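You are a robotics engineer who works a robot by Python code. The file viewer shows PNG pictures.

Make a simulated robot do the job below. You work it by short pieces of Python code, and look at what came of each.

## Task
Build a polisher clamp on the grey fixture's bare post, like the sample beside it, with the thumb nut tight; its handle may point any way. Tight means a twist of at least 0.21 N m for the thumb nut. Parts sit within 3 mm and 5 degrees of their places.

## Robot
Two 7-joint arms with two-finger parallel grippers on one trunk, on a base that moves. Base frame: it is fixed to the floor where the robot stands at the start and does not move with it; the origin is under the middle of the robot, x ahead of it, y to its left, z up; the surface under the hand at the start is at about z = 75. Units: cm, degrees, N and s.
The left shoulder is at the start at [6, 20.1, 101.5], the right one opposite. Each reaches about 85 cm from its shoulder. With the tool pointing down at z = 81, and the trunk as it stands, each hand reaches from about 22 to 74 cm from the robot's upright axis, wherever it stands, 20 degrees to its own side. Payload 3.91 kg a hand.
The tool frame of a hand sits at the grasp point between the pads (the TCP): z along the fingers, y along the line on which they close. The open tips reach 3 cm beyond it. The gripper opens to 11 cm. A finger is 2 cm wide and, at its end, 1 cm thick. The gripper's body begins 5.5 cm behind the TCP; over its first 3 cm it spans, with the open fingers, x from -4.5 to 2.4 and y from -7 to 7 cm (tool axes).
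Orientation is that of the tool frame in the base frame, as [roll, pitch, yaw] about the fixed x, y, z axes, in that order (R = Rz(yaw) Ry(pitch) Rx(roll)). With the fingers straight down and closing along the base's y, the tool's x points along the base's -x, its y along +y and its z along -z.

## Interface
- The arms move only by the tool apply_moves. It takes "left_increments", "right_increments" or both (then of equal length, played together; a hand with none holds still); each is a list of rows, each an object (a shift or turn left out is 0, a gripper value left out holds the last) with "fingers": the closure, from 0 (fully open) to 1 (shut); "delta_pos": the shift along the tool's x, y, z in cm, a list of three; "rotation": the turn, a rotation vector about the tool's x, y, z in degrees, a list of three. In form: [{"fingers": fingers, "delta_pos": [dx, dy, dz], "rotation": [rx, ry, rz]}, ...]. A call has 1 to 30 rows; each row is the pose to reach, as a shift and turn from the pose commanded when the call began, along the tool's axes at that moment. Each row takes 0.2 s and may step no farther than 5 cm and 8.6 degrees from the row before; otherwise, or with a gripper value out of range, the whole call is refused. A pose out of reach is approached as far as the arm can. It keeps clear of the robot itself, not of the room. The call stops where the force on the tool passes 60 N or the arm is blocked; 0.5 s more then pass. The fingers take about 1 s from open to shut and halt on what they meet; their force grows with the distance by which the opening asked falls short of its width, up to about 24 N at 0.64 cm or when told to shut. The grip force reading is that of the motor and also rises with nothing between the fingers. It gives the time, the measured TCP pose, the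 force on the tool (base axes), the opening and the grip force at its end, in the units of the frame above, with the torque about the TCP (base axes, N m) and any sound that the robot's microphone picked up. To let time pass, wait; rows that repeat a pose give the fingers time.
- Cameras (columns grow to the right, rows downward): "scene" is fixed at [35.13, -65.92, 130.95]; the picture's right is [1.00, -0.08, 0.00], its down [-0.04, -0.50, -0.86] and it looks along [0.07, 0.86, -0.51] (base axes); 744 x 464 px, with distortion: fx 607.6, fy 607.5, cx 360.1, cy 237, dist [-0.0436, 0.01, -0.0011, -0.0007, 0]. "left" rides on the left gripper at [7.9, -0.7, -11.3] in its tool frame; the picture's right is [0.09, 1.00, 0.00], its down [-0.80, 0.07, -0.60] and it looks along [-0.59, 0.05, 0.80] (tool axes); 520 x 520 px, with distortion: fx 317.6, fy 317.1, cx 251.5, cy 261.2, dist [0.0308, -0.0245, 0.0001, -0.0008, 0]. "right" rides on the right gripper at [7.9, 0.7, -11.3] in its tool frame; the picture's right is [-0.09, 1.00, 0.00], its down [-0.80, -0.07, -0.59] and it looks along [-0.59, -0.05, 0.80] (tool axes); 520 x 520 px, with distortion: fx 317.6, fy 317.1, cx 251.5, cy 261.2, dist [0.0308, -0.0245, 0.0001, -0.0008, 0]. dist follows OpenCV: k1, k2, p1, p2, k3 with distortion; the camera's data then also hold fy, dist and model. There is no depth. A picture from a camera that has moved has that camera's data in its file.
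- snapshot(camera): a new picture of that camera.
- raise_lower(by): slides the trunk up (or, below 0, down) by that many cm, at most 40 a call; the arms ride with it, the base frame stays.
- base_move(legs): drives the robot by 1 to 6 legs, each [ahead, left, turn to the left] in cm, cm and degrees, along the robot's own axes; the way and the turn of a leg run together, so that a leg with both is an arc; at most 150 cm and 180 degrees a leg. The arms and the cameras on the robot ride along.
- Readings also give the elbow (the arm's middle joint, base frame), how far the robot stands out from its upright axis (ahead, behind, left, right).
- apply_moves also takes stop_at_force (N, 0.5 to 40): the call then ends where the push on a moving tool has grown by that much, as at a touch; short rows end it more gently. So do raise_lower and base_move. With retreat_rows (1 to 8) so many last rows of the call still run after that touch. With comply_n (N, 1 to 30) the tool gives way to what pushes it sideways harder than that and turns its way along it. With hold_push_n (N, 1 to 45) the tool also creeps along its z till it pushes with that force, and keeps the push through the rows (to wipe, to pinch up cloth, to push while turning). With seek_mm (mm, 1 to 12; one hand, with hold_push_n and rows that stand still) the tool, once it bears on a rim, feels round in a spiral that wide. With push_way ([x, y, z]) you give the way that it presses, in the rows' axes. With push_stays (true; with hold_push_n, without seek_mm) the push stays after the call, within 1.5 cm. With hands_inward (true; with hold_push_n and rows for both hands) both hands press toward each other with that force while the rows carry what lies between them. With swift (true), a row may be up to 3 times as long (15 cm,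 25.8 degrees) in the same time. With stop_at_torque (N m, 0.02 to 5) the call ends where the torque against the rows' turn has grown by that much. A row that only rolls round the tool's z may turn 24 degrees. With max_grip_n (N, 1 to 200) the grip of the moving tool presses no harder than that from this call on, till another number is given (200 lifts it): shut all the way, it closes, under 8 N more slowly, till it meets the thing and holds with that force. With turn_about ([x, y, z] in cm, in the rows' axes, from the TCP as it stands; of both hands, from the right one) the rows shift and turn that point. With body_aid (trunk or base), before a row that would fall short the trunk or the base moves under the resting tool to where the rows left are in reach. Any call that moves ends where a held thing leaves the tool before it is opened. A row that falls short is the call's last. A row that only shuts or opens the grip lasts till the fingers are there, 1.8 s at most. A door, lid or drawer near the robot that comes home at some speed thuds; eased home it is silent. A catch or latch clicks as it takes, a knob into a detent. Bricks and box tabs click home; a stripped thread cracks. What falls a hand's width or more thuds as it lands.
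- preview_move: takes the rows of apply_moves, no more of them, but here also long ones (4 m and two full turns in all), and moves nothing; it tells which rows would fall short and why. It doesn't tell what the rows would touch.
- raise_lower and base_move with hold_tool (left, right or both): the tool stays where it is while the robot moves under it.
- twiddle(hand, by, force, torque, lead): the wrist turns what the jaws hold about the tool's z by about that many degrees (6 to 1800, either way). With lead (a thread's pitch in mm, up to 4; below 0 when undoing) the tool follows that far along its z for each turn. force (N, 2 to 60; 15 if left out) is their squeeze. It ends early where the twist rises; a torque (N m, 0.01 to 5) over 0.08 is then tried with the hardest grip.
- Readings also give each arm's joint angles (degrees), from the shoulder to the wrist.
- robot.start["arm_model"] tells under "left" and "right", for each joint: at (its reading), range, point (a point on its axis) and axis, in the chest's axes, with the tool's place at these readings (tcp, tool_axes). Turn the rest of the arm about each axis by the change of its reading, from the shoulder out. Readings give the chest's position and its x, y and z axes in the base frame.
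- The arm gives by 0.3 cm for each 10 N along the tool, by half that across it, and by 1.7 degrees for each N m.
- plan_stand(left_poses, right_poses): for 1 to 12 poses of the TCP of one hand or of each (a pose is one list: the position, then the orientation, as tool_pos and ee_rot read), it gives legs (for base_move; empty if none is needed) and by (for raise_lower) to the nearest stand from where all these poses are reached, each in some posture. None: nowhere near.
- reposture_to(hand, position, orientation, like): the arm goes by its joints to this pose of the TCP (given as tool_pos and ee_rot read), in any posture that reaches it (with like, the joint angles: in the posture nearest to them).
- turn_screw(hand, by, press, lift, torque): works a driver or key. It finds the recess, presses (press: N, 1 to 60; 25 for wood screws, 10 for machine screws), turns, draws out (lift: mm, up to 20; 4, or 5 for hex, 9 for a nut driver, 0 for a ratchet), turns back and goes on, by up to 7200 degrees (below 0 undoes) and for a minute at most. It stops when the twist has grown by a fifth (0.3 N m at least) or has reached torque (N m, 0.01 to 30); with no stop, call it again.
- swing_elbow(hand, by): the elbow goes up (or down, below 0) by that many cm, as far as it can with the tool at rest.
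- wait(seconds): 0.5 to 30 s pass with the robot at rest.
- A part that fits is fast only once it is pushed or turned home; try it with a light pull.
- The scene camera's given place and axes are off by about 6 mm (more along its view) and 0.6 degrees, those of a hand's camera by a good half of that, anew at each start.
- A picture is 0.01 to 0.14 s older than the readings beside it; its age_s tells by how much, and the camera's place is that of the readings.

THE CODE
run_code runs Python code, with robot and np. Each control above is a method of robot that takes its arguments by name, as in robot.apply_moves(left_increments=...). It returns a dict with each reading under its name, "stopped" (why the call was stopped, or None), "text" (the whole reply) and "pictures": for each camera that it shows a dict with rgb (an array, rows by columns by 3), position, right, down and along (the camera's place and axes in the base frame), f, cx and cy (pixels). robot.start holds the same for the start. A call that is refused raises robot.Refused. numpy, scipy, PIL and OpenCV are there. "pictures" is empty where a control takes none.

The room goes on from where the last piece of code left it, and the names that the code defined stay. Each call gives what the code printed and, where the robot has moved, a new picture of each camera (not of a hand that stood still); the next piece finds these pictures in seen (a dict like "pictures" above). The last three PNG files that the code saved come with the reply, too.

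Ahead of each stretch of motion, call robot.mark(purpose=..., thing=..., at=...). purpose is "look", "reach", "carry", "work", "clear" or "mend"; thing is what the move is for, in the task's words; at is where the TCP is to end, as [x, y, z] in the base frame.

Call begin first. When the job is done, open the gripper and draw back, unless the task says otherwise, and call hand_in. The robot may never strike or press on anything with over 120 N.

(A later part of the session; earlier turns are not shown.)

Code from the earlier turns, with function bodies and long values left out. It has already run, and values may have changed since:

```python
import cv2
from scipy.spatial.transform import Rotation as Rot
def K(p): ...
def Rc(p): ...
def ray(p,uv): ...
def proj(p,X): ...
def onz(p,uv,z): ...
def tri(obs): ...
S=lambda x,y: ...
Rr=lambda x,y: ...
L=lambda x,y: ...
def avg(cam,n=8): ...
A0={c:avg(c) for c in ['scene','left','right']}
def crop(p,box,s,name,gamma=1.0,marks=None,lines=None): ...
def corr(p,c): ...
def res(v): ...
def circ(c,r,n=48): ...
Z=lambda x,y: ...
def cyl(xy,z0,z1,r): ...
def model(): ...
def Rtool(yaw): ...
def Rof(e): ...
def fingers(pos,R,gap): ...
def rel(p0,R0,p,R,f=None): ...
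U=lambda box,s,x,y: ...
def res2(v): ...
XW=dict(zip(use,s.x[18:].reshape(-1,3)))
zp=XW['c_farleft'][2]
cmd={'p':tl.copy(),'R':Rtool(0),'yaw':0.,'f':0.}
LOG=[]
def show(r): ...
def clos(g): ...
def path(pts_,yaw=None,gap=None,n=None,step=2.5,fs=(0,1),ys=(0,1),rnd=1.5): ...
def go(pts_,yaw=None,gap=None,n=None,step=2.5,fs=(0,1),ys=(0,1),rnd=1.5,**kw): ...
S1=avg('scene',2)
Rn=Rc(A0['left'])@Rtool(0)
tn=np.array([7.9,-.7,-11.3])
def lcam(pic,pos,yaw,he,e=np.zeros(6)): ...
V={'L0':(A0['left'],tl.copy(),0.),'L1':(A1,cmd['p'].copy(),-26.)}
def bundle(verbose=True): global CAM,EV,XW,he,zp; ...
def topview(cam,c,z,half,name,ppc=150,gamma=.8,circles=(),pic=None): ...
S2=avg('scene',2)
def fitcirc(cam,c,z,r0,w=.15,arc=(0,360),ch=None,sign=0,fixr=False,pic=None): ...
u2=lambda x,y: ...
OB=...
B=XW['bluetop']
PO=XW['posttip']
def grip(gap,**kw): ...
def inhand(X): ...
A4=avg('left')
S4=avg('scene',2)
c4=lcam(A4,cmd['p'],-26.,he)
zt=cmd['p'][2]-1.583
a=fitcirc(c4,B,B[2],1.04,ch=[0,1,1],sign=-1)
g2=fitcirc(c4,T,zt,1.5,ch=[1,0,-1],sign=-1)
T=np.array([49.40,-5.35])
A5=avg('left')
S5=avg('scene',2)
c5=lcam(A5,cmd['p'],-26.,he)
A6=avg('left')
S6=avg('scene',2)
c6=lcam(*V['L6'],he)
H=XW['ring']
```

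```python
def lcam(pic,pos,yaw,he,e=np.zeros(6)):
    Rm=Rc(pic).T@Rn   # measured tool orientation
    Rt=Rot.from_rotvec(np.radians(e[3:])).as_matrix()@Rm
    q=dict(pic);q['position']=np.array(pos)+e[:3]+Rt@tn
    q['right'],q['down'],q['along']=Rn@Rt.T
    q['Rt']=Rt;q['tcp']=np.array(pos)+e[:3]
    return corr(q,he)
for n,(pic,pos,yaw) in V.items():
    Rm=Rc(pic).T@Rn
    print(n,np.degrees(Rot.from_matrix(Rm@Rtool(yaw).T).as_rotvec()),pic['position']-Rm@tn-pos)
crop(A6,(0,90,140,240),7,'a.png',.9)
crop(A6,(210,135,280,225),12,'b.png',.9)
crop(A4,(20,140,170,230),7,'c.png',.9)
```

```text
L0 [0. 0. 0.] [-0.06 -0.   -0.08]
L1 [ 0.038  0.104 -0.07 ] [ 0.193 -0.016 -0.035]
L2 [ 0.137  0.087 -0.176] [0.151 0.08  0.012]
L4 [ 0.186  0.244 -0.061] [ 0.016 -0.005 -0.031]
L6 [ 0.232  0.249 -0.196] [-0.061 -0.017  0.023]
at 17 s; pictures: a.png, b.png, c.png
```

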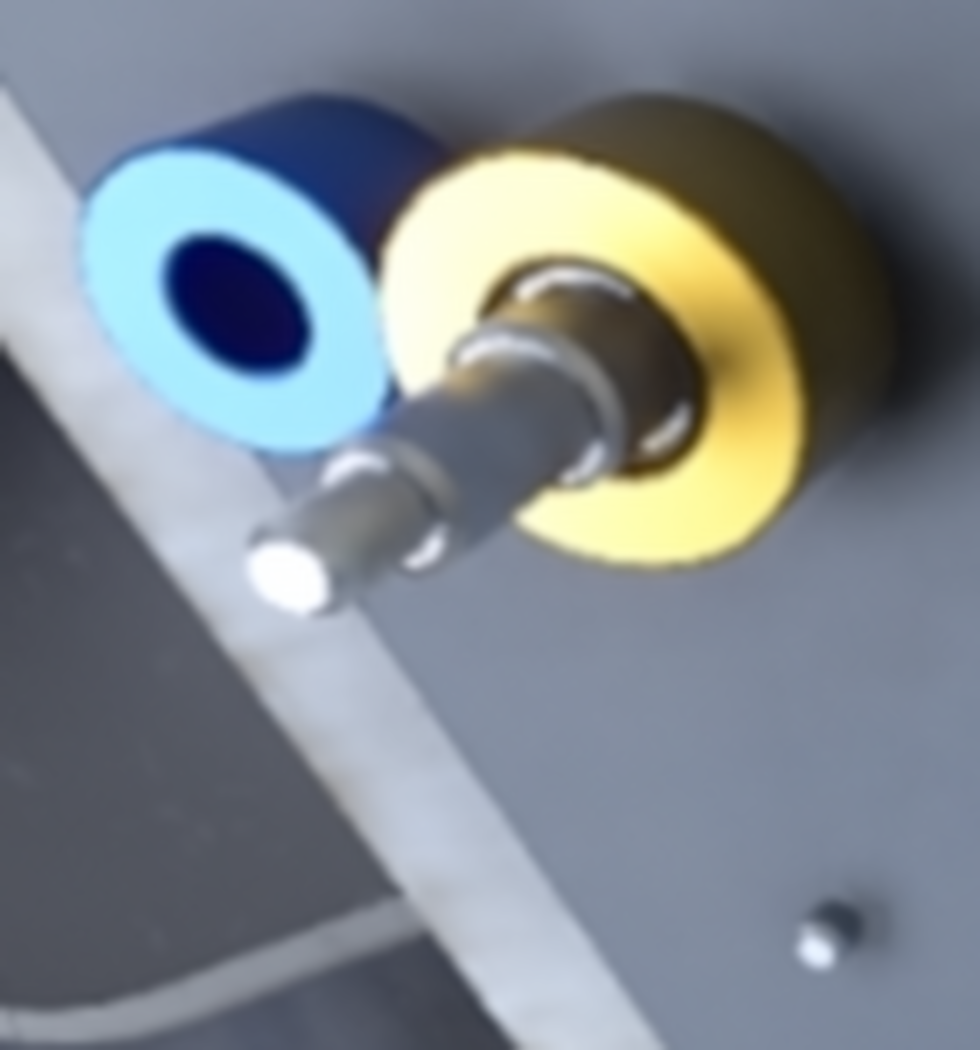

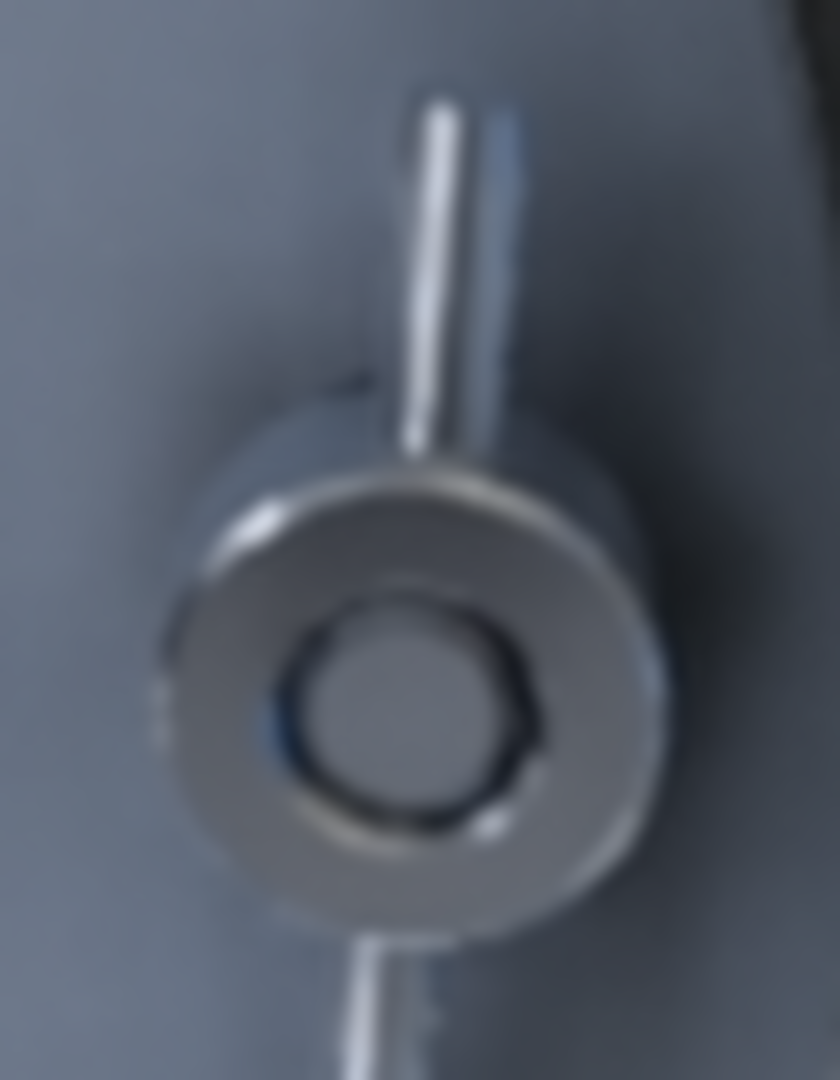

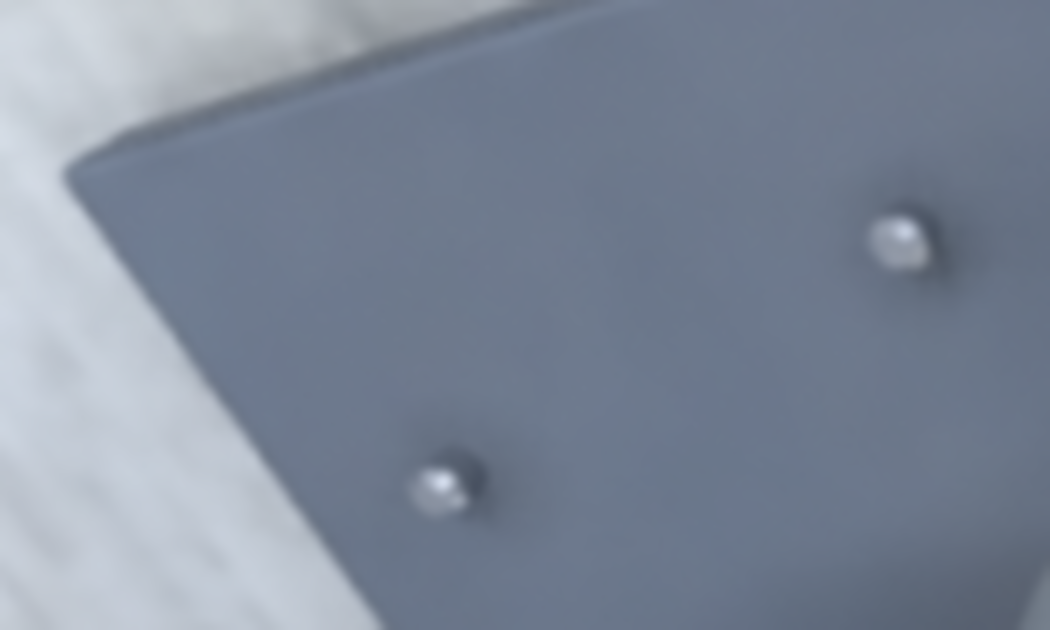

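```python
OB+=[('posttip','L6',U((0,90),7,287,577),.25),('bluetop','L6',U((0,90),7,240,306),.5),('pin1','L6',U((0,90),7,816,950),.4),('ring','L6',U((210,135),12,408,722),.3),('pin3','L6',U((100,0),3,270,40),.6),
('pin1','L4',U((20,140),7,896,248),.5),('pin2','L4',U((20,140),7,434,496),.5),('c_nearleft','L4',U((20,140),7,66,184),.7),('posttip','L4',U((170,90),6,426,838),.4),('bluetop','L4',proj(c4,[47.123,-4.024,78.331])[0],.5)]
bundle()
c6=CAM['L6'];H=XW['ring'];PO=XW['posttip'];B=XW['bluetop'];N=XW['nuttop']
print(c6['tcp'],c6['Rt'].T@(H-c6['tcp']))
print(fitcirc(c6,H,H[2],1.2,w=.08))
m=cyl(H[:2],H[2]-1.2,H[2],1.2)+cyl(H[:2],zp,H[2]-1.2,.9)
crop(CAM['S'],(470,350,520,400),16,'b.png',.8,lines=[proj(CAM['S'],l) for l in m])
```

```text
cost 39.275952232667755 he [ 0.518  0.316 -0.04  -0.01  -0.128 -0.015] fing [-0.036  0.065] zp 76.24427285703914
[[ 0.006 -0.019 -0.001 -0.044  0.038  0.016]
 [ 0.011  0.015  0.045  0.013 -0.052 -0.006]
 [ 0.005  0.047  0.002  0.002 -0.017  0.013]
 [-0.006 -0.017 -0.021  0.012  0.01  -0.044]
 [-0.024 -0.012 -0.014 -0.002 -0.016 -0.009]]
bluetop [47.15  -4.089 78.249] [('S', [0.3, 0.5]), ('R', [0.1, 0.4]), ('L0', [0.5, 0.1]), ('L1', [0.1, -0.1]), ('L2', [-0.0, -0.1]), ('L6', [-0.2, -0.1]), ('L4', [-0.8, 0.6])]
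c_farleft [46.088  8.367 76.243] [('S', [-0.2, -0.0]), ('R', [-0.0, -0.4]), ('L0', [-0.1, 0.5])]
c_farright [59.911  7.174 76.236] [('S', [-0.1, 0.0]), ('L0', [-0.3, -0.4]), ('L1', [0.1, 0.1]), ('L2', [0.2, 0.1])]
c_nearleft [ 43.946 -17.333  76.247] [('S', [0.3, 0.1]), ('R', [0.2, 0.4]), ('L0', [-0.2, -0.1]), ('L4', [0.1, -0.8])]
c_nearright [ 57.707 -18.531  76.252] [('S', [-0.0, 0.1]), ('R', [-0.1, 0.0]), ('L0', [0.1, -0.2]), ('L1', [0.1, 0.1])]
goldtop [53.955 -4.689 78.453] [('S', [-0.4, 0.2]), ('L1', [0.1, 0.0]), ('L2', [0.0, 0.1])]
handletip [ 53.216 -16.442  78.21 ] [('L1', [0.3, 0.5]), ('S', [-0.7, -0.3]), ('R', [-0.5, -0.7]), ('L0', [-0.3, -0.9])]
label [48.506  0.207 76.425] [('L1', [0.2, -0.1]), ('L2', [-0.1, 0.1]), ('L0', [-0.3, -0.4]), ('S', [-0.2, -0.5]), ('R', [-0.2, -0.7])]
nuttop [56.08   1.113 77.855] [('S', [0.1, -0.3]), ('L1', [-0.1, 0.4]), ('L2', [0.0, -0.3])]
pin1 [ 46.915 -10.647  76.805] [('S', [-0.1, -0.5]), ('R', [0.3, -0.1]), ('L0', [-0.1, -0.3]), ('L1', [-0.3, 0.3]), ('L2', [0.1, -0.0]), ('L6', [0.3, -0.2]), ('L4', [0.0, -0.3])]
pin2 [ 47.482 -15.939  76.826] [('S', [-0.1, -0.1]), ('R', [-0.2, -0.2]), ('L0', [0.2, 0.1]), ('L1', [-0.2, 0.1]), ('L4', [0.1, 0.0])]
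pin3 [56.662 -2.516 76.845] [('S', [0.4, -0.0]), ('L0', [0.1, -0.1]), ('L1', [0.2, -0.1]), ('L6', [-0.2, 0.2])]
posttip [49.399 -5.359 82.66 ] [('S', [0.2, 0.1]), ('L0', [-0.9, 0.5]), ('L1', [-0.2, -0.5]), ('L2', [0.1, -0.0]), ('L6', [0.0, -0.0]), ('L4', [0.3, -0.0])]
ring [ 55.962 -10.89   78.657] [('S', [0.1, 0.3]), ('R', [-0.1, -0.2]), ('L0', [0.5, 0.6]), ('L6', [-0.1, 0.1])]
samplenut [52.649  3.387 83.177] [('S', [-0.2, 0.1]), ('R', [0.2, 0.4]), ('L0', [0.3, -0.3]), ('L1', [-0.2, 0.0]), ('L2', [0.0, 0.1])]
shandletip [50.456  9.151 79.255] [('L1', [0.2, 0.0]), ('S', [0.3, -0.3]), ('R', [-0.7, -0.1]), ('L0', [-0.2, -0.5])]
sstub [53.525  0.795 79.232] [('L1', [-0.6, -0.0]), ('S', [0.0, 0.3]), ('R', [-0.6, 0.2]), ('L0', [0.0, -0.8]), ('L2', [0.5, 0.1])]
stub [57.158 -8.419 78.293] [('L1', [0.2, 0.2]), ('S', [-0.6, -0.3]), ('R', [-0.8, -0.5])]
[ 55.846 -10.932  83.786] [0.079 0.113 5.129]
(array([ 56.011, -10.924,  78.657]), np.float64(1.159655591686034), np.float64(0.018479463798350526))
at 17 s; pictures: b.png
```

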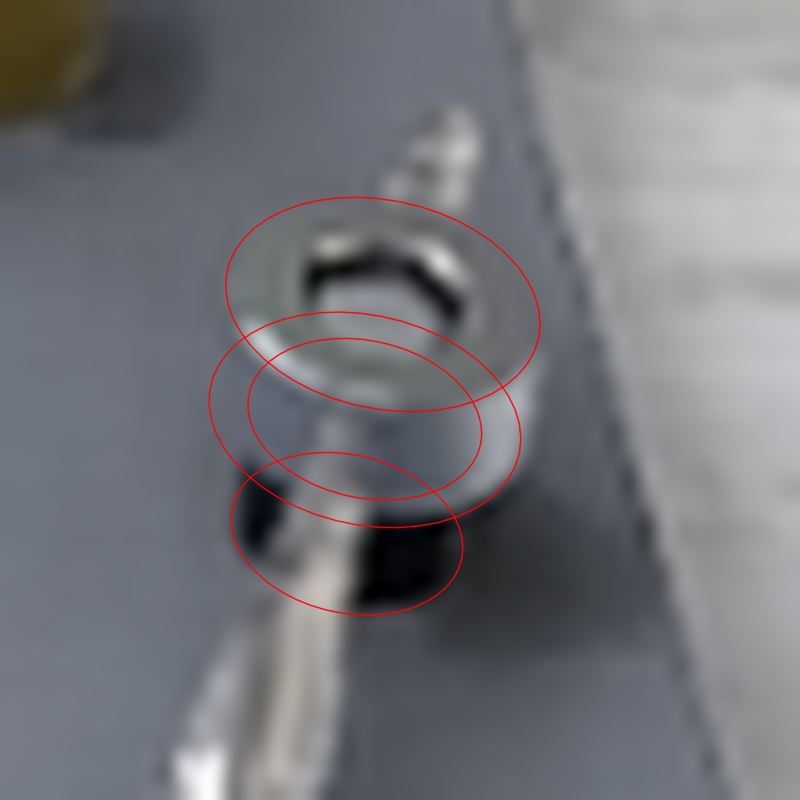

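```python
robot.mark(purpose='reach',thing='handle',at=[56.0,-10.89,80.62])
r=go([[56.0,-10.89,80.62]],step=1.3,gap=3.4)
r=grip(0)
A7=avg('left');c7=lcam(A7,cmd['p'],-116.1,he)
H=np.array([55.99,-10.9,78.66])
crop(A7,(190,140,290,295),7,'a.png',.8,lines=[proj(c7,circ(H,1.2)),proj(c7,circ(H,.62))])
```

```text
stopped: None | t 17.8 pos [56.07, -10.79, 80.63] rot [-180.0, 0.2, 63.8] F [-0.3, 0.2, 0.1] T [-0.02, -0.01, 0.02] gap 3.42 gf 0.0 j [-21.7, 77.5, 20.3, 51.3, -40.7, 68.6, -67.3]
cmd [ 56.   -10.89  80.62]
stopped: None | t 18.4 pos [56.01, -10.96, 80.71] rot [-180.0, 0.2, 63.8] F [0.2, 0.1, 0.0] T [0.0, -0.03, -0.01] gap 2.32 gf 23.8 j [-21.8, 77.6, 20.4, 51.1, -40.7, 68.8, -67.3]
at 18 s; pictures: scene, left, a.png
```

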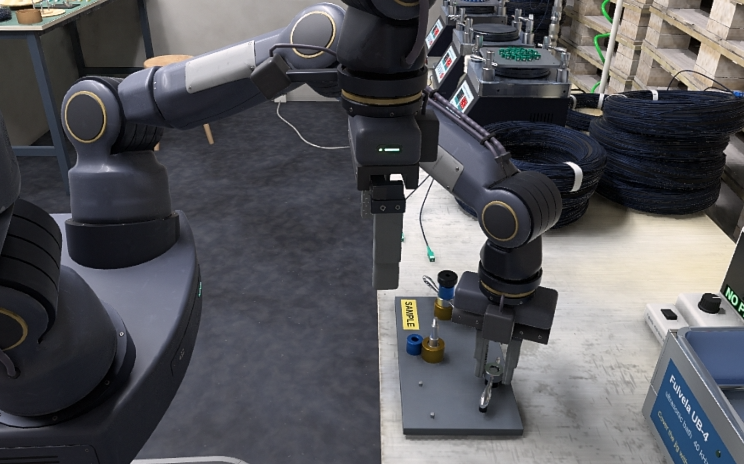

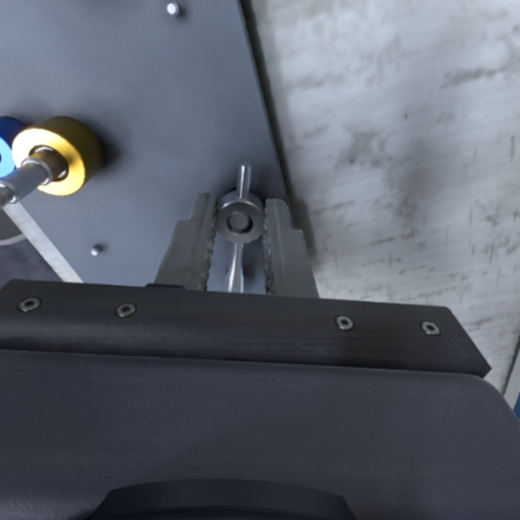

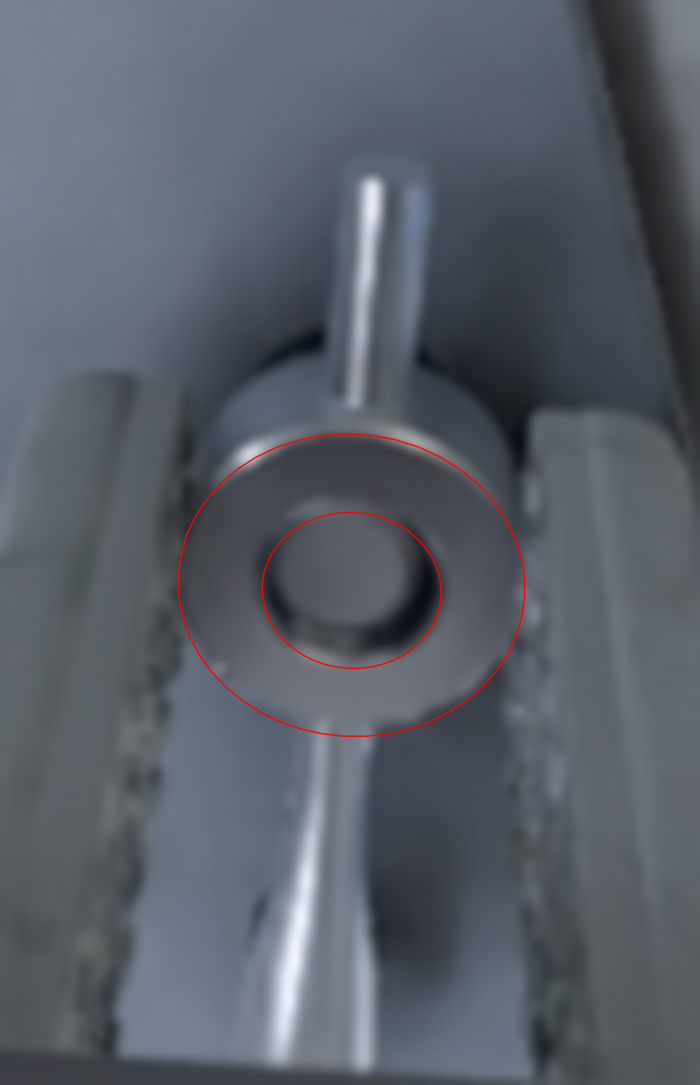

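```python
robot.mark(purpose='carry',thing='handle',at=[49.37,-5.42,81.6])
T=np.array([49.37,-5.42])
r=go([[56.0,-10.89,87.6],[*T,87.6],[*T,84.75]],step=2.0,rnd=1.5)
A8=avg('left');S8=avg('scene',2);c8=lcam(A8,cmd['p'],-116.1,he)
crop(A8,(190,140,290,295),7,'a.png',.8,lines=[proj(c8,circ(PO,.2)),proj(c8,circ([*PO[:2],78.45],1.5))])
crop(S8,(395,285,475,375),11,'b.png',.7)
print(fitcirc(c8,B,B[2],.48,ch=[0,1,1]),B)
```

```text
stopped: None | t 21.4 pos [49.46, -5.49, 84.77] rot [-180.0, 0.2, 63.8] F [-0.2, 0.8, -0.3] T [0.0, -0.02, -0.06] gap 2.32 gf 24.3 j [-17.3, 60.6, 21.7, 78.5, -41.8, 61.7, -59.6]
cmd [49.37 -5.42 84.75]
(array([47.058, -3.97 , 78.249]), np.float64(0.48556142608269187), np.float64(0.005520000319257784)) [47.15  -4.089 78.249]
at 21 s; pictures: scene, left, a.png, b.png
```

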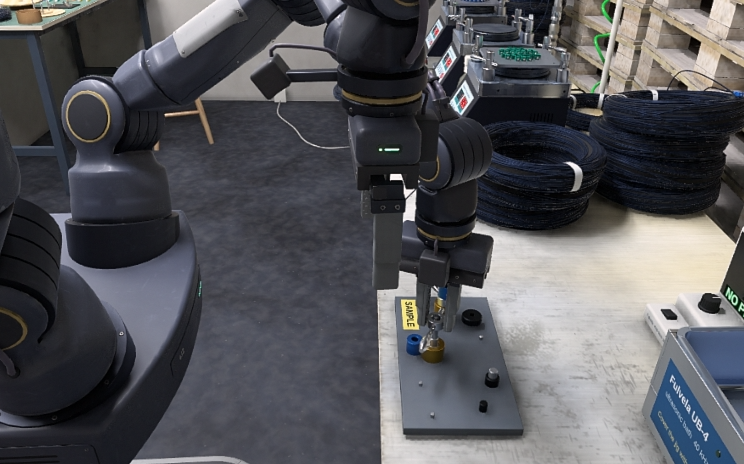

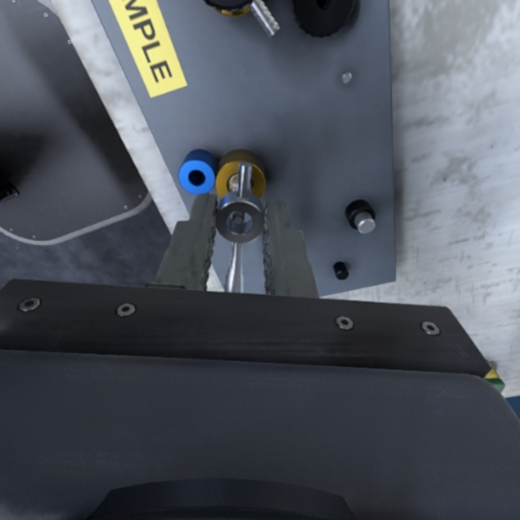

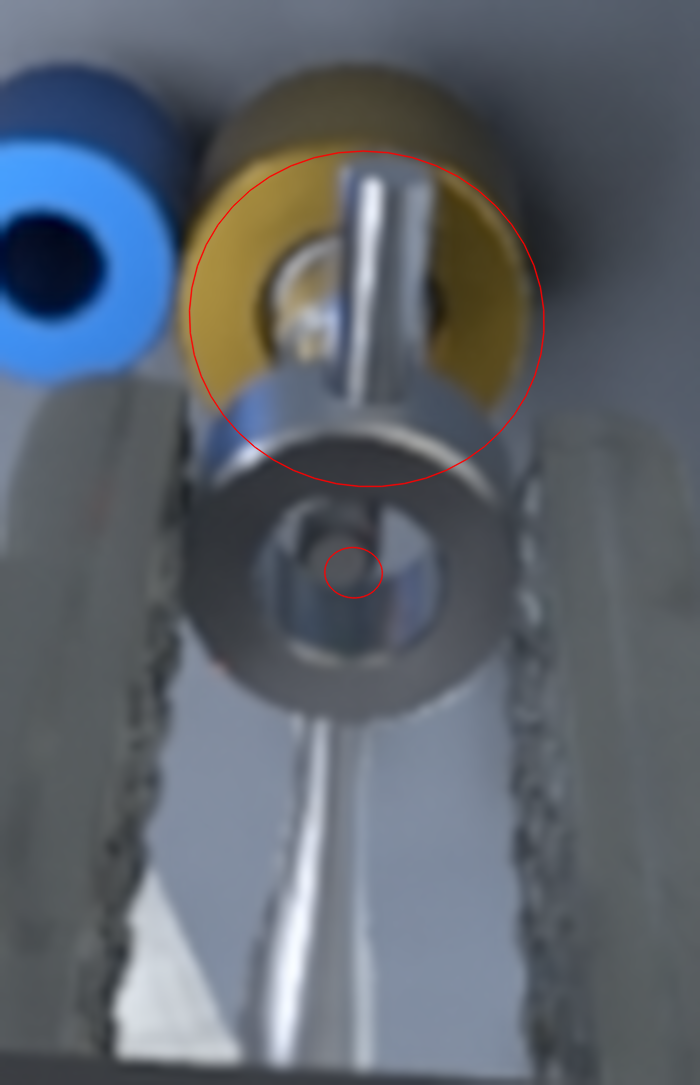

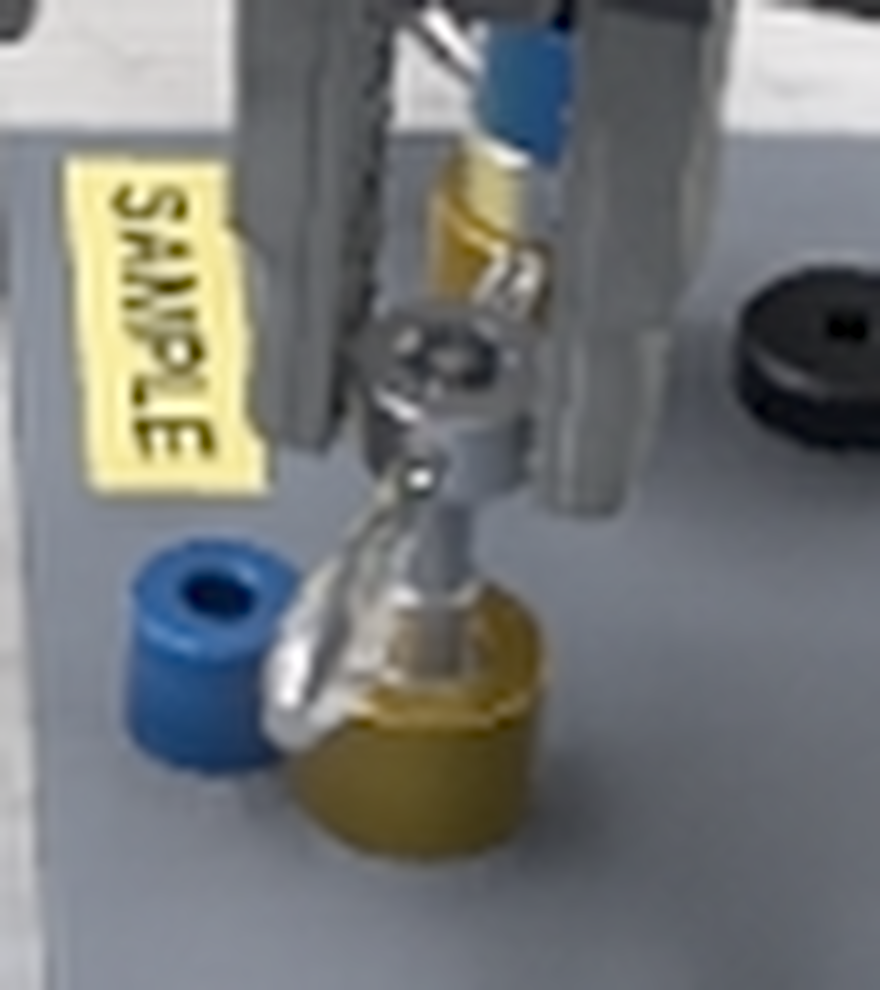

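```python
T=np.array([49.30,-5.37])
r=go([[*T,84.2],[*T,81.55]],n=10,stop_at_force=8)
A9=avg('left');S9=avg('scene',2);c9=lcam(A9,cmd['p'],-116.1,he)
crop(A9,(190,140,290,295),7,'a.png',.8,lines=[proj(c9,circ(PO,.2)),proj(c9,circ([*PO[:2],78.45],1.5))])
crop(S9,(395,300,475,390),11,'b.png',.7)
```

```text
stopped: None | t 23.8 pos [49.31, -5.38, 81.74] rot [179.7, 0.0, 63.7] F [5.1, 0.5, 2.0] T [0.04, -0.05, 0.01] gap 2.32 gf 23.6 j [-17.0, 63.3, 20.1, 79.5, -43.5, 57.6, -58.4]
cmd [49.3  -5.37 81.55]
at 24 s; pictures: scene, left, a.png, b.png
```

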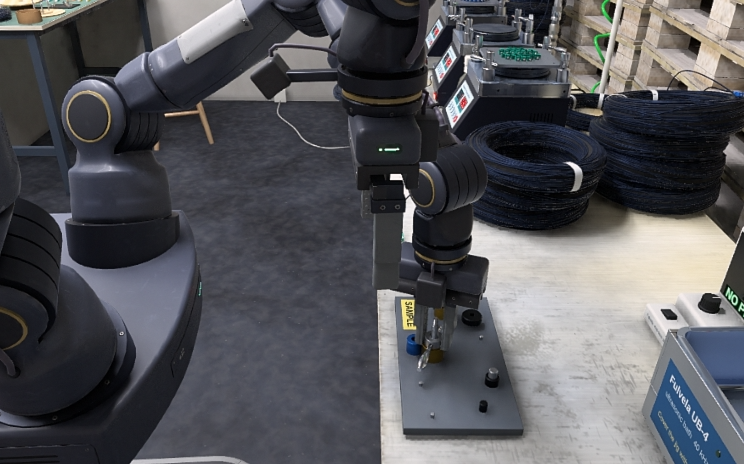

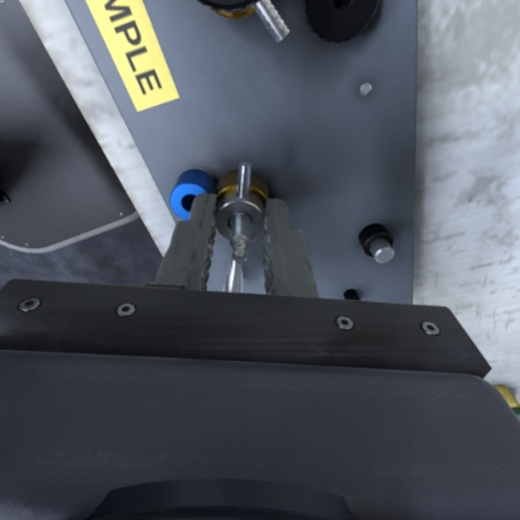

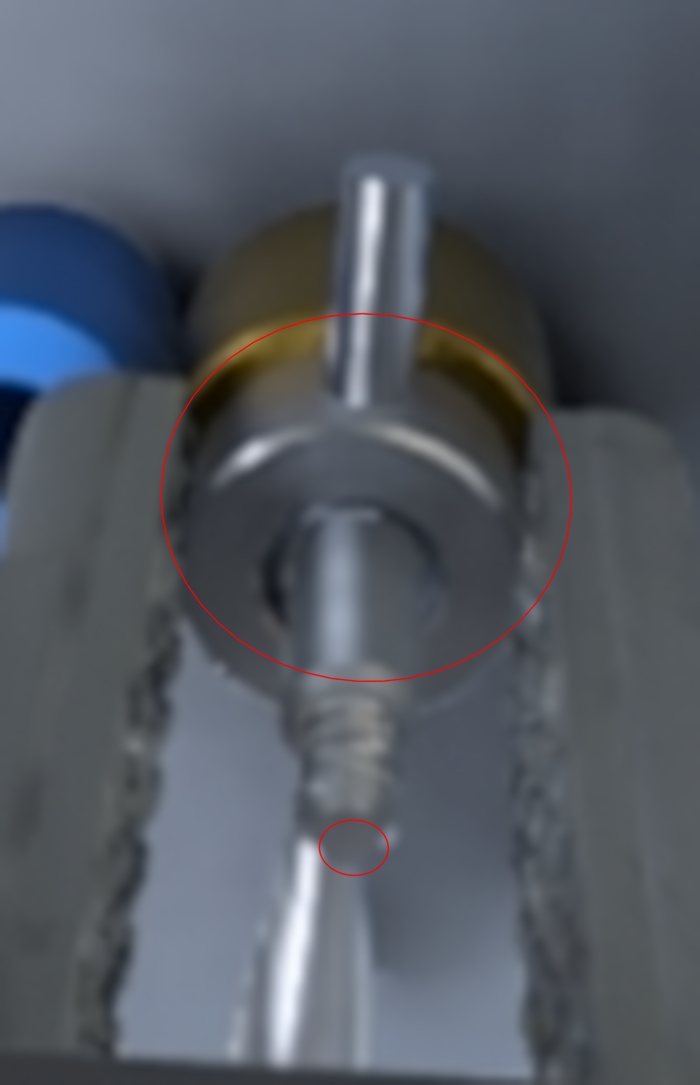

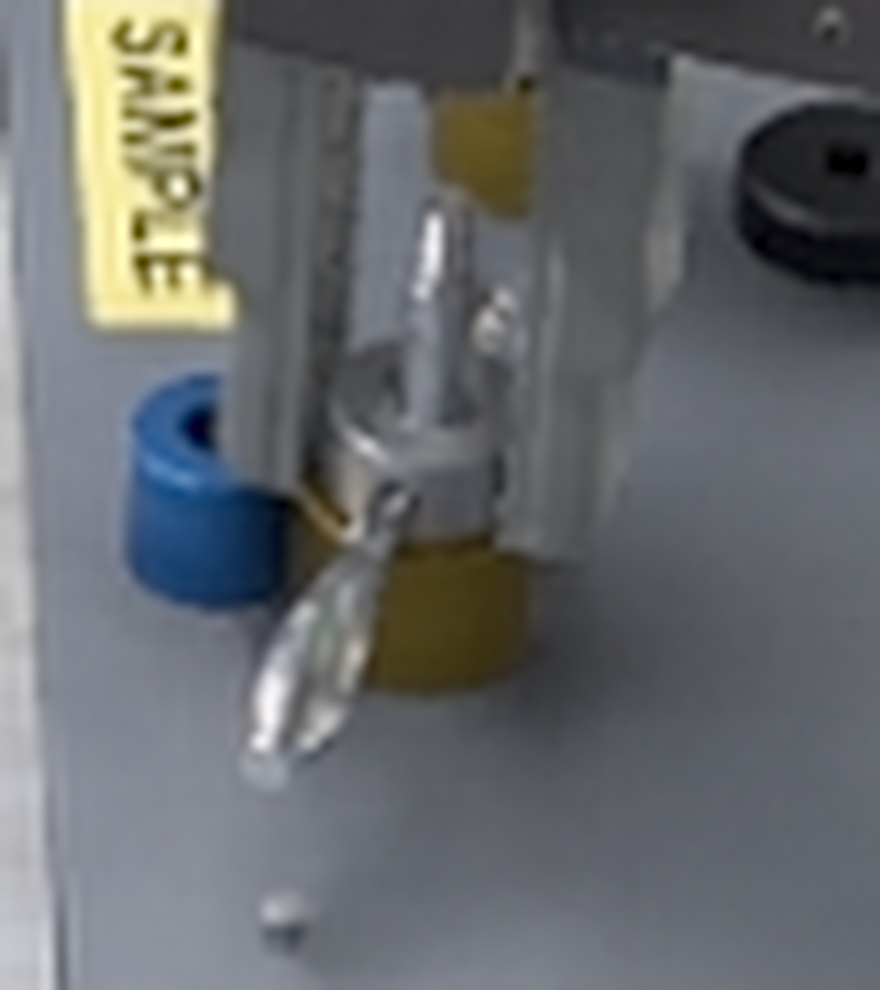

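```python
robot.mark(purpose='clear',thing='handle',at=[49.3,-5.37,81.55])
r=grip(3.6)
B2=np.array([47.13,-4.07])
robot.mark(purpose='reach',thing='blue spacer',at=[*B2,79.85])
sm=lambda t:(lambda u:u*u*(3-2*u))(np.clip(t,0,1))
rows=[];n=21;p0=cmd['p'].copy();worst=9
for i in range(1,n+1):
    t=i/n
    z=p0[2]+(84.6-p0[2])*sm(t/.33)-1.2*sm((t-.7)/.3);y=-116.1+90.1*sm((t-.19)/.81);xy=p0[:2]+(B2-p0[:2])*sm((t-.35)/.65)
    q=Rtool(y).T@np.r_[PO[:2]-xy,0];worst=min(worst,1.8-abs(q[1])-.45)
    rows.append(rel(p0,cmd['R'],[*xy,z],Rtool(y)))
print(worst)
r=robot.apply_moves(left_increments=rows);cmd.update(p=np.array([*xy,z]),yaw=y,R=Rtool(y));show(r)
A10=avg('left');S10=avg('scene',2);c10=lcam(A10,cmd['p'],-26,he)
print(fitcirc(c10,B,B[2],.48,ch=[0,1,1]),B)
crop(A10,(170,120,310,295),6,'a.png',.8,lines=[proj(c10,circ(PO,.2)),proj(c10,circ(B,1.1))])
crop(S10,(395,300,475,390),11,'b.png',.7)
```

```text
stopped: None | t 25.0 pos [49.29, -5.35, 81.77] rot [179.8, -0.1, 63.7] F [0.1, 0.0, 0.1] T [0.01, 0.01, 0.0] gap 3.6 gf 0.1 j [-17.0, 63.3, 20.0, 79.5, -43.5, 57.8, -58.5]
0.6831582259489128
stopped: None | t 29.5 pos [47.06, -3.9, 83.48] rot [-179.9, 0.2, 153.9] F [-0.6, 0.3, 0.3] T [0.0, 0.01, 0.03] gap 3.6 gf 0.0 j [-29.2, 56.0, 0.8, 86.4, -23.7, 49.9, 21.0]
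(array([47.194, -4.225, 78.249]), np.float64(0.471613469310082), np.float64(0.009666350597817452)) [47.15  -4.089 78.249]
at 30 s; pictures: scene, left, a.png, b.png
```

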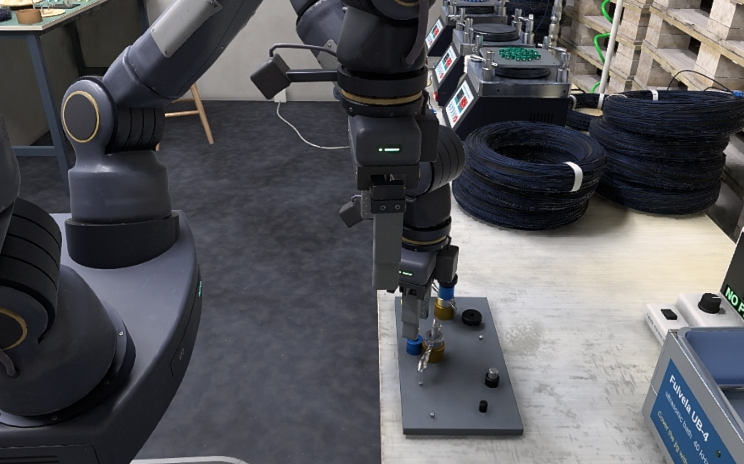

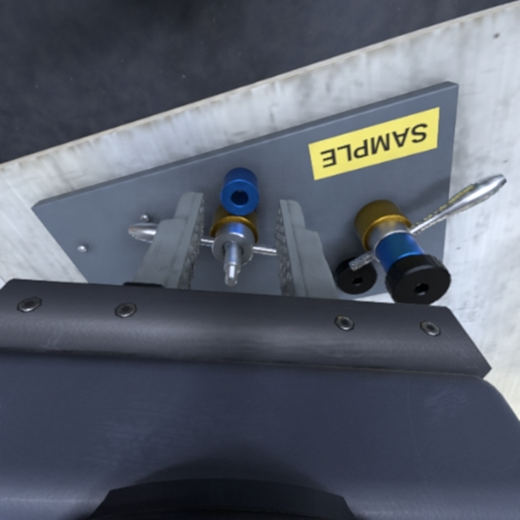

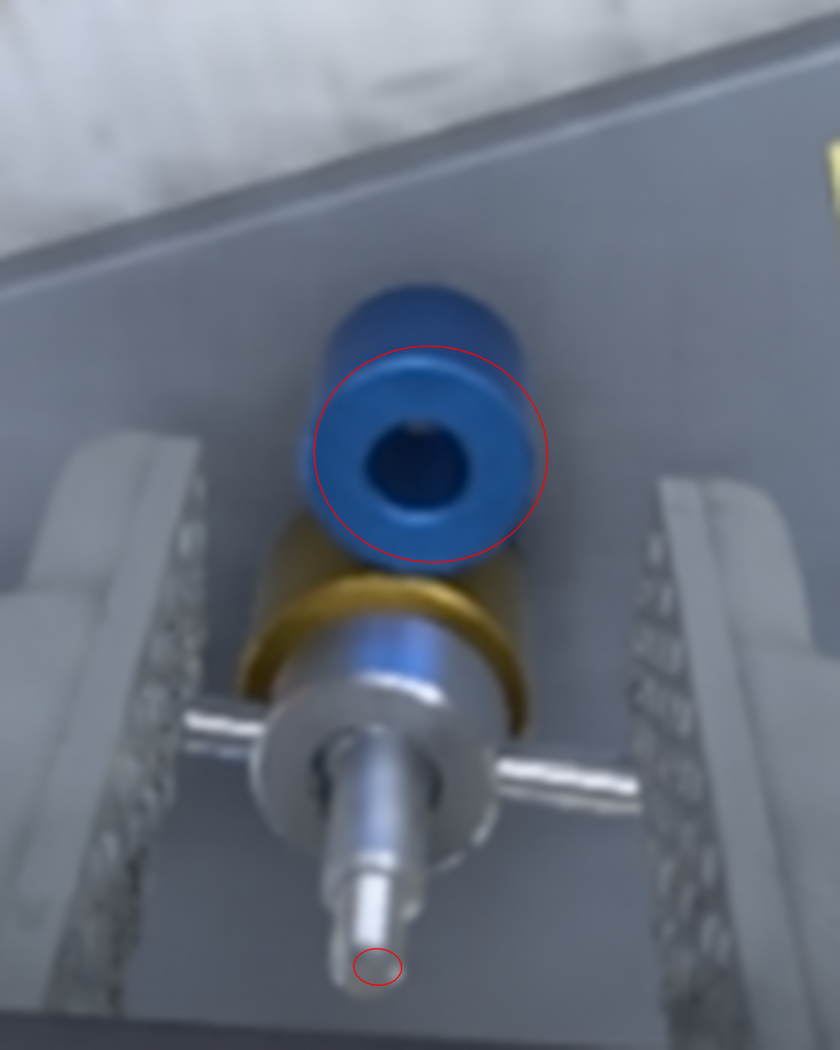

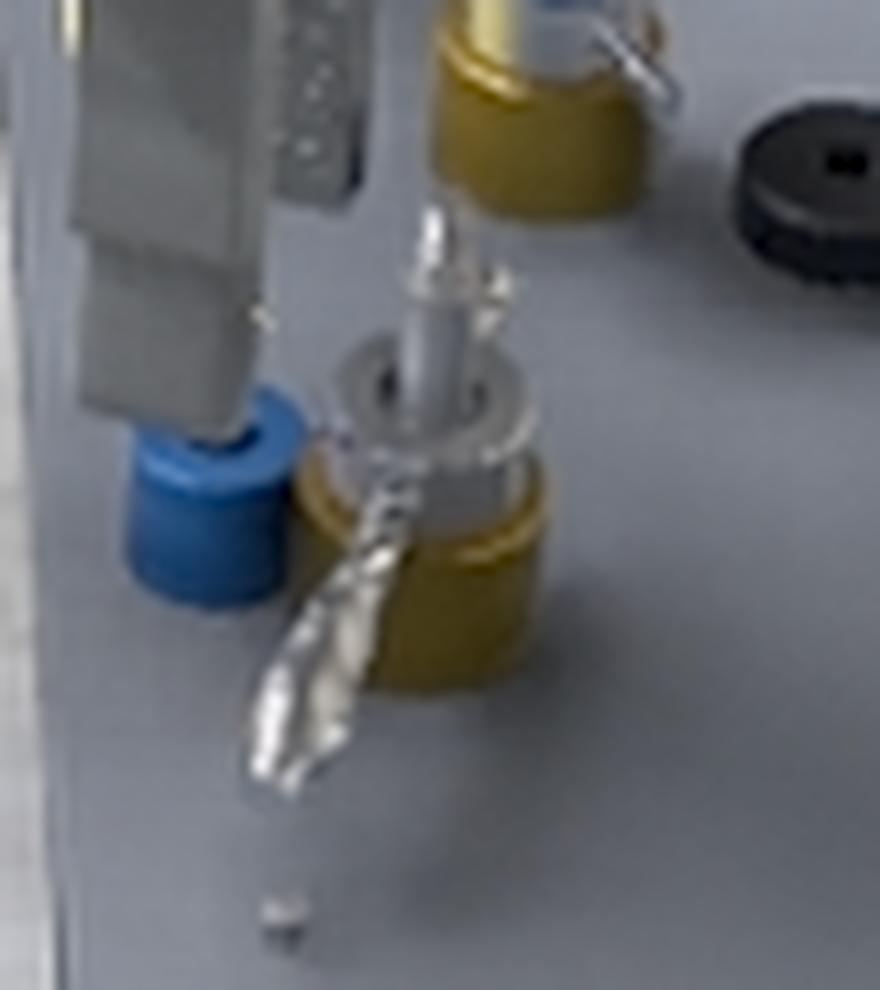

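```python
for q in LOG: print(q['t'],q['right_tool_pos'],q['right_force'],q['chest position'],q['trunk travel left (down, up)'],q['robot x, y, heading'],q['right_joint angles'])
print(LOG[-1]['text'])
```

```text
3.2 [40.14, -19.37, 105.14] [0.0, 0.8, 0.1] [0.2, 0.02, 101.59] [-45.9, 13.1] [-0.06, -0.34, -0.0] [-9.9, 10.1, 5.9, 100.2, -20.9, 76.3, 21.9]
4.9 [40.14, -19.38, 105.14] [0.5, -1.1, 0.2] [0.18, 0.01, 101.55] [-45.9, 13.1] [-0.06, -0.34, -0.0] [-9.9, 10.1, 5.9, 100.2, -20.9, 76.3, 21.9]
6.1 [40.14, -19.38, 105.14] [0.8, -0.5, -0.6] [0.17, 0.01, 101.55] [-45.9, 13.1] [-0.06, -0.34, -0.0] [-9.9, 10.1, 5.9, 100.2, -20.9, 76.3, 21.9]
8.8 [40.14, -19.38, 105.13] [-0.6, -0.3, 0.2] [0.16, 0.01, 101.55] [-45.9, 13.1] [-0.06, -0.34, -0.0] [-9.9, 10.1, 5.9, 100.2, -20.9, 76.3, 21.9]
11.5 [40.13, -19.37, 105.15] [0.9, 0.3, 0.9] [0.16, 0.01, 101.54] [-45.9, 13.1] [-0.06, -0.34, -0.0] [-9.9, 10.1, 5.9, 100.2, -20.9, 76.4, 21.9]
12.0 [40.14, -19.38, 105.12] [1.1, 0.6, 0.2] [0.16, -0.0, 101.53] [-45.9, 13.1] [-0.06, -0.34, -0.0] [-9.9, 10.1, 5.9, 100.2, -20.9, 76.4, 21.9]
16.7 [40.14, -19.39, 105.14] [-0.2, 0.3, -0.3] [0.18, -0.01, 101.54] [-45.9, 13.1] [-0.06, -0.34, -0.0] [-9.9, 10.0, 5.9, 100.2, -20.9, 76.4, 21.9]
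17.8 [40.14, -19.38, 105.14] [0.3, -0.1, -0.1] [0.18, -0.0, 101.54] [-45.9, 13.1] [-0.06, -0.34, -0.0] [-9.9, 10.0, 5.9, 100.2, -20.9, 76.4, 21.9]
18.4 [40.14, -19.39, 105.14] [-0.3, 0.0, 0.5] [0.18, -0.01, 101.54] [-45.9, 13.1] [-0.06, -0.34, -0.0] [-9.9, 10.0, 5.9, 100.2, -20.9, 76.4, 21.9]
21.4 [40.14, -19.37, 105.14] [0.4, -0.3, 0.0] [0.17, 0.01, 101.57] [-45.9, 13.1] [-0.06, -0.34, -0.0] [-9.9, 10.1, 5.9, 100.3, -20.9, 76.3, 21.9]
23.8 [40.14, -19.36, 105.14] [0.1, 0.9, 0.4] [0.19, 0.02, 101.57] [-45.9, 13.1] [-0.06, -0.34, -0.0] [-9.9, 10.0, 5.9, 100.3, -20.9, 76.3, 21.9]
25.0 [40.13, -19.37, 105.14] [0.4, 0.1, 0.8] [0.16, 0.01, 101.57] [-46.0, 13.0] [-0.06, -0.34, -0.0] [-9.9, 10.1, 5.9, 100.3, -20.9, 76.3, 21.9]
29.5 [40.13, -19.37, 105.14] [0.6, -0.5, 0.9] [0.15, 0.01, 101.57] [-46.0, 13.0] [-0.06, -0.34, -0.0] [-9.9, 10.1, 5.9, 100.2, -20.9, 76.3, 21.9]
t: 29.5
left_tool_pos: [47.06, -3.9, 83.48]
left_ee_rot: [-179.9, 0.2, 153.9]
left_force: [-0.6, 0.3, 0.3]
left_torque: [0.0, 0.01, 0.03]
left_finger_gap: 3.6
left_gripper_force: 0.0
left_joint angles: [-29.2, 56.0, 0.8, 86.4, -23.7, 49.9, 21.0]
left_elbow: [30.49, 13.97, 124.08]
right_tool_pos: [40.13, -19.37, 105.14]
right_ee_rot: [179.9, -0.1, -180.0]
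right_force: [0.6, -0.5, 0.9]
right_torque: [0.02, -0.03, 0.03]
right_finger_gap: 11.0
right_gripper_force: 0.1
right_joint angles: [-9.9, 10.1, 5.9, 100.2, -20.9, 76.3, 21.9]
right_elbow: [11.71, -30.92, 133.33]
left joints allow a turn about the tool's z of: [220.0, -210.0]
trunk travel left (down, up): [-46.0, 13.0]
robot x, y, heading: [-0.06, -0.34, -0.0]
stands out: [52.7, 28.7, 29.5, 37.7]
chest position: [0.15, 0.01, 101.57]
chest axes: [[1.0, 0.0, -0.0018], [0.0, 1.0, 0.0007], [0.0018, -0.0007, 1.0]]
at 30 s; pictures: none, as the robot has not moved
```

```python
def shift(a,b,box):
    f=lambda p:np.asarray(p['rgb'],np.float32).mean(2)[box[1]:box[3],box[0]:box[2]]
    w=np.eye(2,3,dtype=np.float32)
    try:_,w=cv2.findTransformECC(f(a),f(b),w,cv2.MOTION_TRANSLATION,(3,100,1e-6),None,1)
    except Exception: return None
    return np.round(w[:,2],2)
for nm,Sx in [('1',S1),('2',S2),('4',S4),('5',S5),('6',S6),('8',S8),('9',S9),('10',S10)]:
    print(nm,'rfinger',shift(A0['scene'],Sx,(364,260,392,298)),'rled',shift(A0['scene'],Sx,(355,125,410,160)),'trunk',shift(A0['scene'],Sx,(150,220,215,380)),'plate',shift(A0['scene'],Sx,(395,420,535,445)))
Rn1=avg('right',4)
print(shift(A0['right'],Rn1,(60,105,260,200)))
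crop(Rn1,(0,0,520,520),1.6,'a.png',.7)
crop(S10,(300,0,520,380),3,'b.png',.6)
```

```text
1 rfinger [0.04 0.32] rled [0.36 0.11] trunk [0.25 0.36] plate [ 0.1  -0.05]
2 rfinger [0.07 0.33] rled [0.35 0.15] trunk [0.29 0.36] plate [ 0.04 -0.01]
4 rfinger [0.06 0.38] rled [0.39 0.15] trunk [0.21 0.45] plate [ 0.35 -0.2 ]
5 rfinger [0.03 0.24] rled [0.22 0.07] trunk [0.18 0.48] plate [ 0.3  -0.14]
6 rfinger [0.09 0.45] rled [0.41 0.25] trunk [0.32 0.47] plate [ 0.43 -0.05]
8 rfinger [0.08 0.3 ] rled [0.38 0.11] trunk [0.26 0.04] plate [ 0.42 -0.02]
9 rfinger [0.03 0.34] rled [ 0.37 -0.01] trunk [0.4  0.05] plate [ 0.4  -0.01]
10 rfinger [-0.59  1.  ] rled [0.37 0.14] trunk [0.1  0.31] plate [ 0.09 -0.17]
[0.38 0.17]
at 30 s; pictures: a.png, b.png
```

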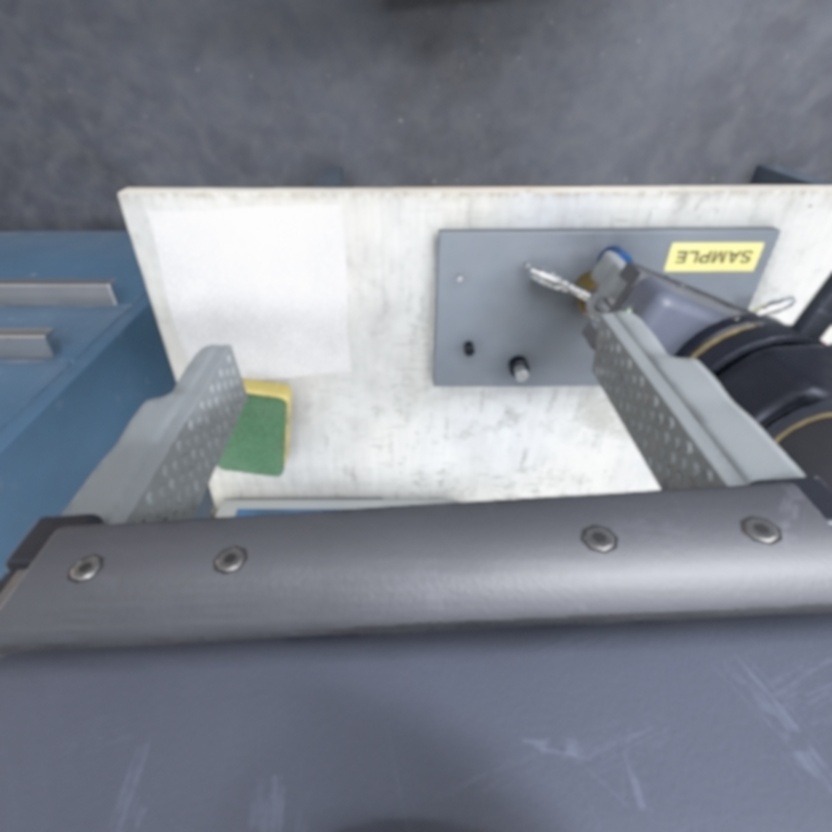

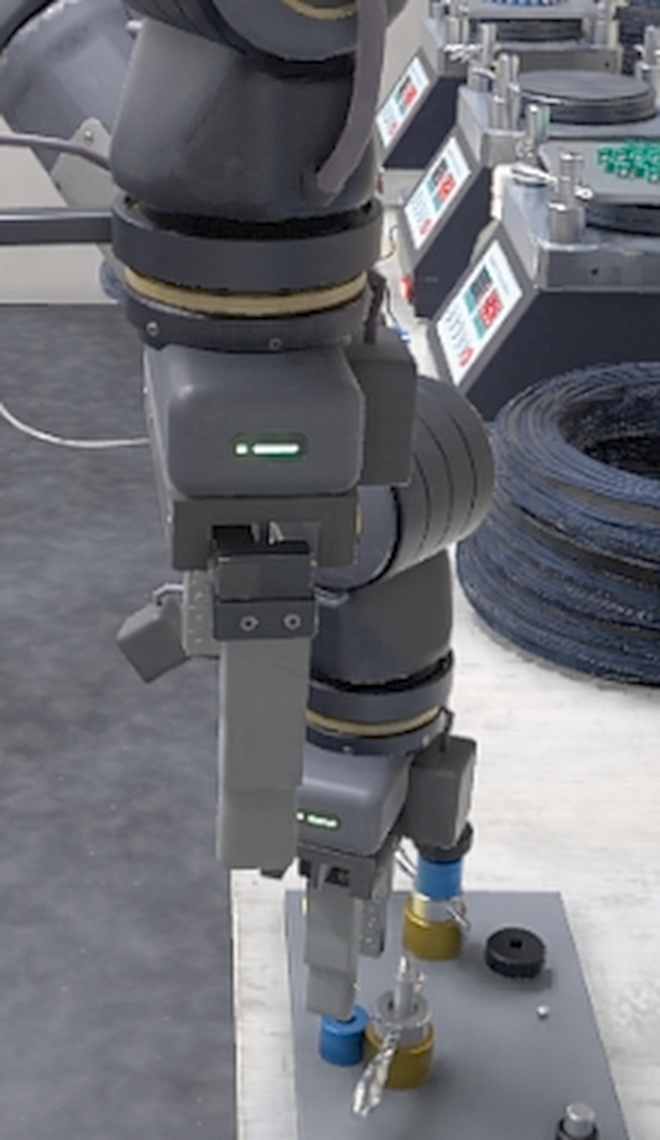

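```python
B2=np.array([47.14,-4.11])
robot.mark(purpose='reach',thing='blue spacer',at=[*B2,79.85])
r=go([[*B2,79.85]],step=1.3,gap=3.1)
A11=avg('left');c11=lcam(A11,cmd['p'],-26,he)
print(fitcirc(c11,B,B[2],.48,ch=[0,1,1]),B)
r=grip(0)
A12=avg('left');c12=lcam(A12,cmd['p'],-26,he)
b=fitcirc(c12,B,B[2],.48,ch=[0,1,1]);print(b,c12['Rt'].T@(b[0]-c12['tcp']))
crop(A12,(170,120,310,295),6,'a.png',.8,lines=[proj(c12,circ(b[0],.48)),proj(c12,circ(b[0],1.1))])
```

```text
stopped: None | t 31.1 pos [47.16, -4.01, 79.93] rot [-179.9, -0.1, 154.0] F [0.2, -0.1, -0.8] T [0.01, -0.01, 0.02] gap 3.01 gf 0.1 j [-28.5, 60.3, -0.1, 86.0, -24.4, 46.2, 21.4]
cmd [47.14 -4.11 79.85]
(array([47.059, -4.158, 78.249]), np.float64(0.46784132977736587), np.float64(0.009774026071972447)) [47.15  -4.089 78.249]
stopped: None | t 31.7 pos [47.15, -4.06, 79.96] rot [-179.9, -0.1, 154.0] F [0.5, 0.5, 0.1] T [0.0, -0.02, 0.01] gap 2.06 gf 24.3 j [-28.6, 60.3, -0.1, 85.9, -24.4, 46.4, 21.4]
(array([47.083, -4.11 , 78.249]), np.float64(0.4644543544906805), np.float64(0.009325349270621092)) [ 0.048 -0.023  1.601]
at 32 s; pictures: scene, left, a.png
```

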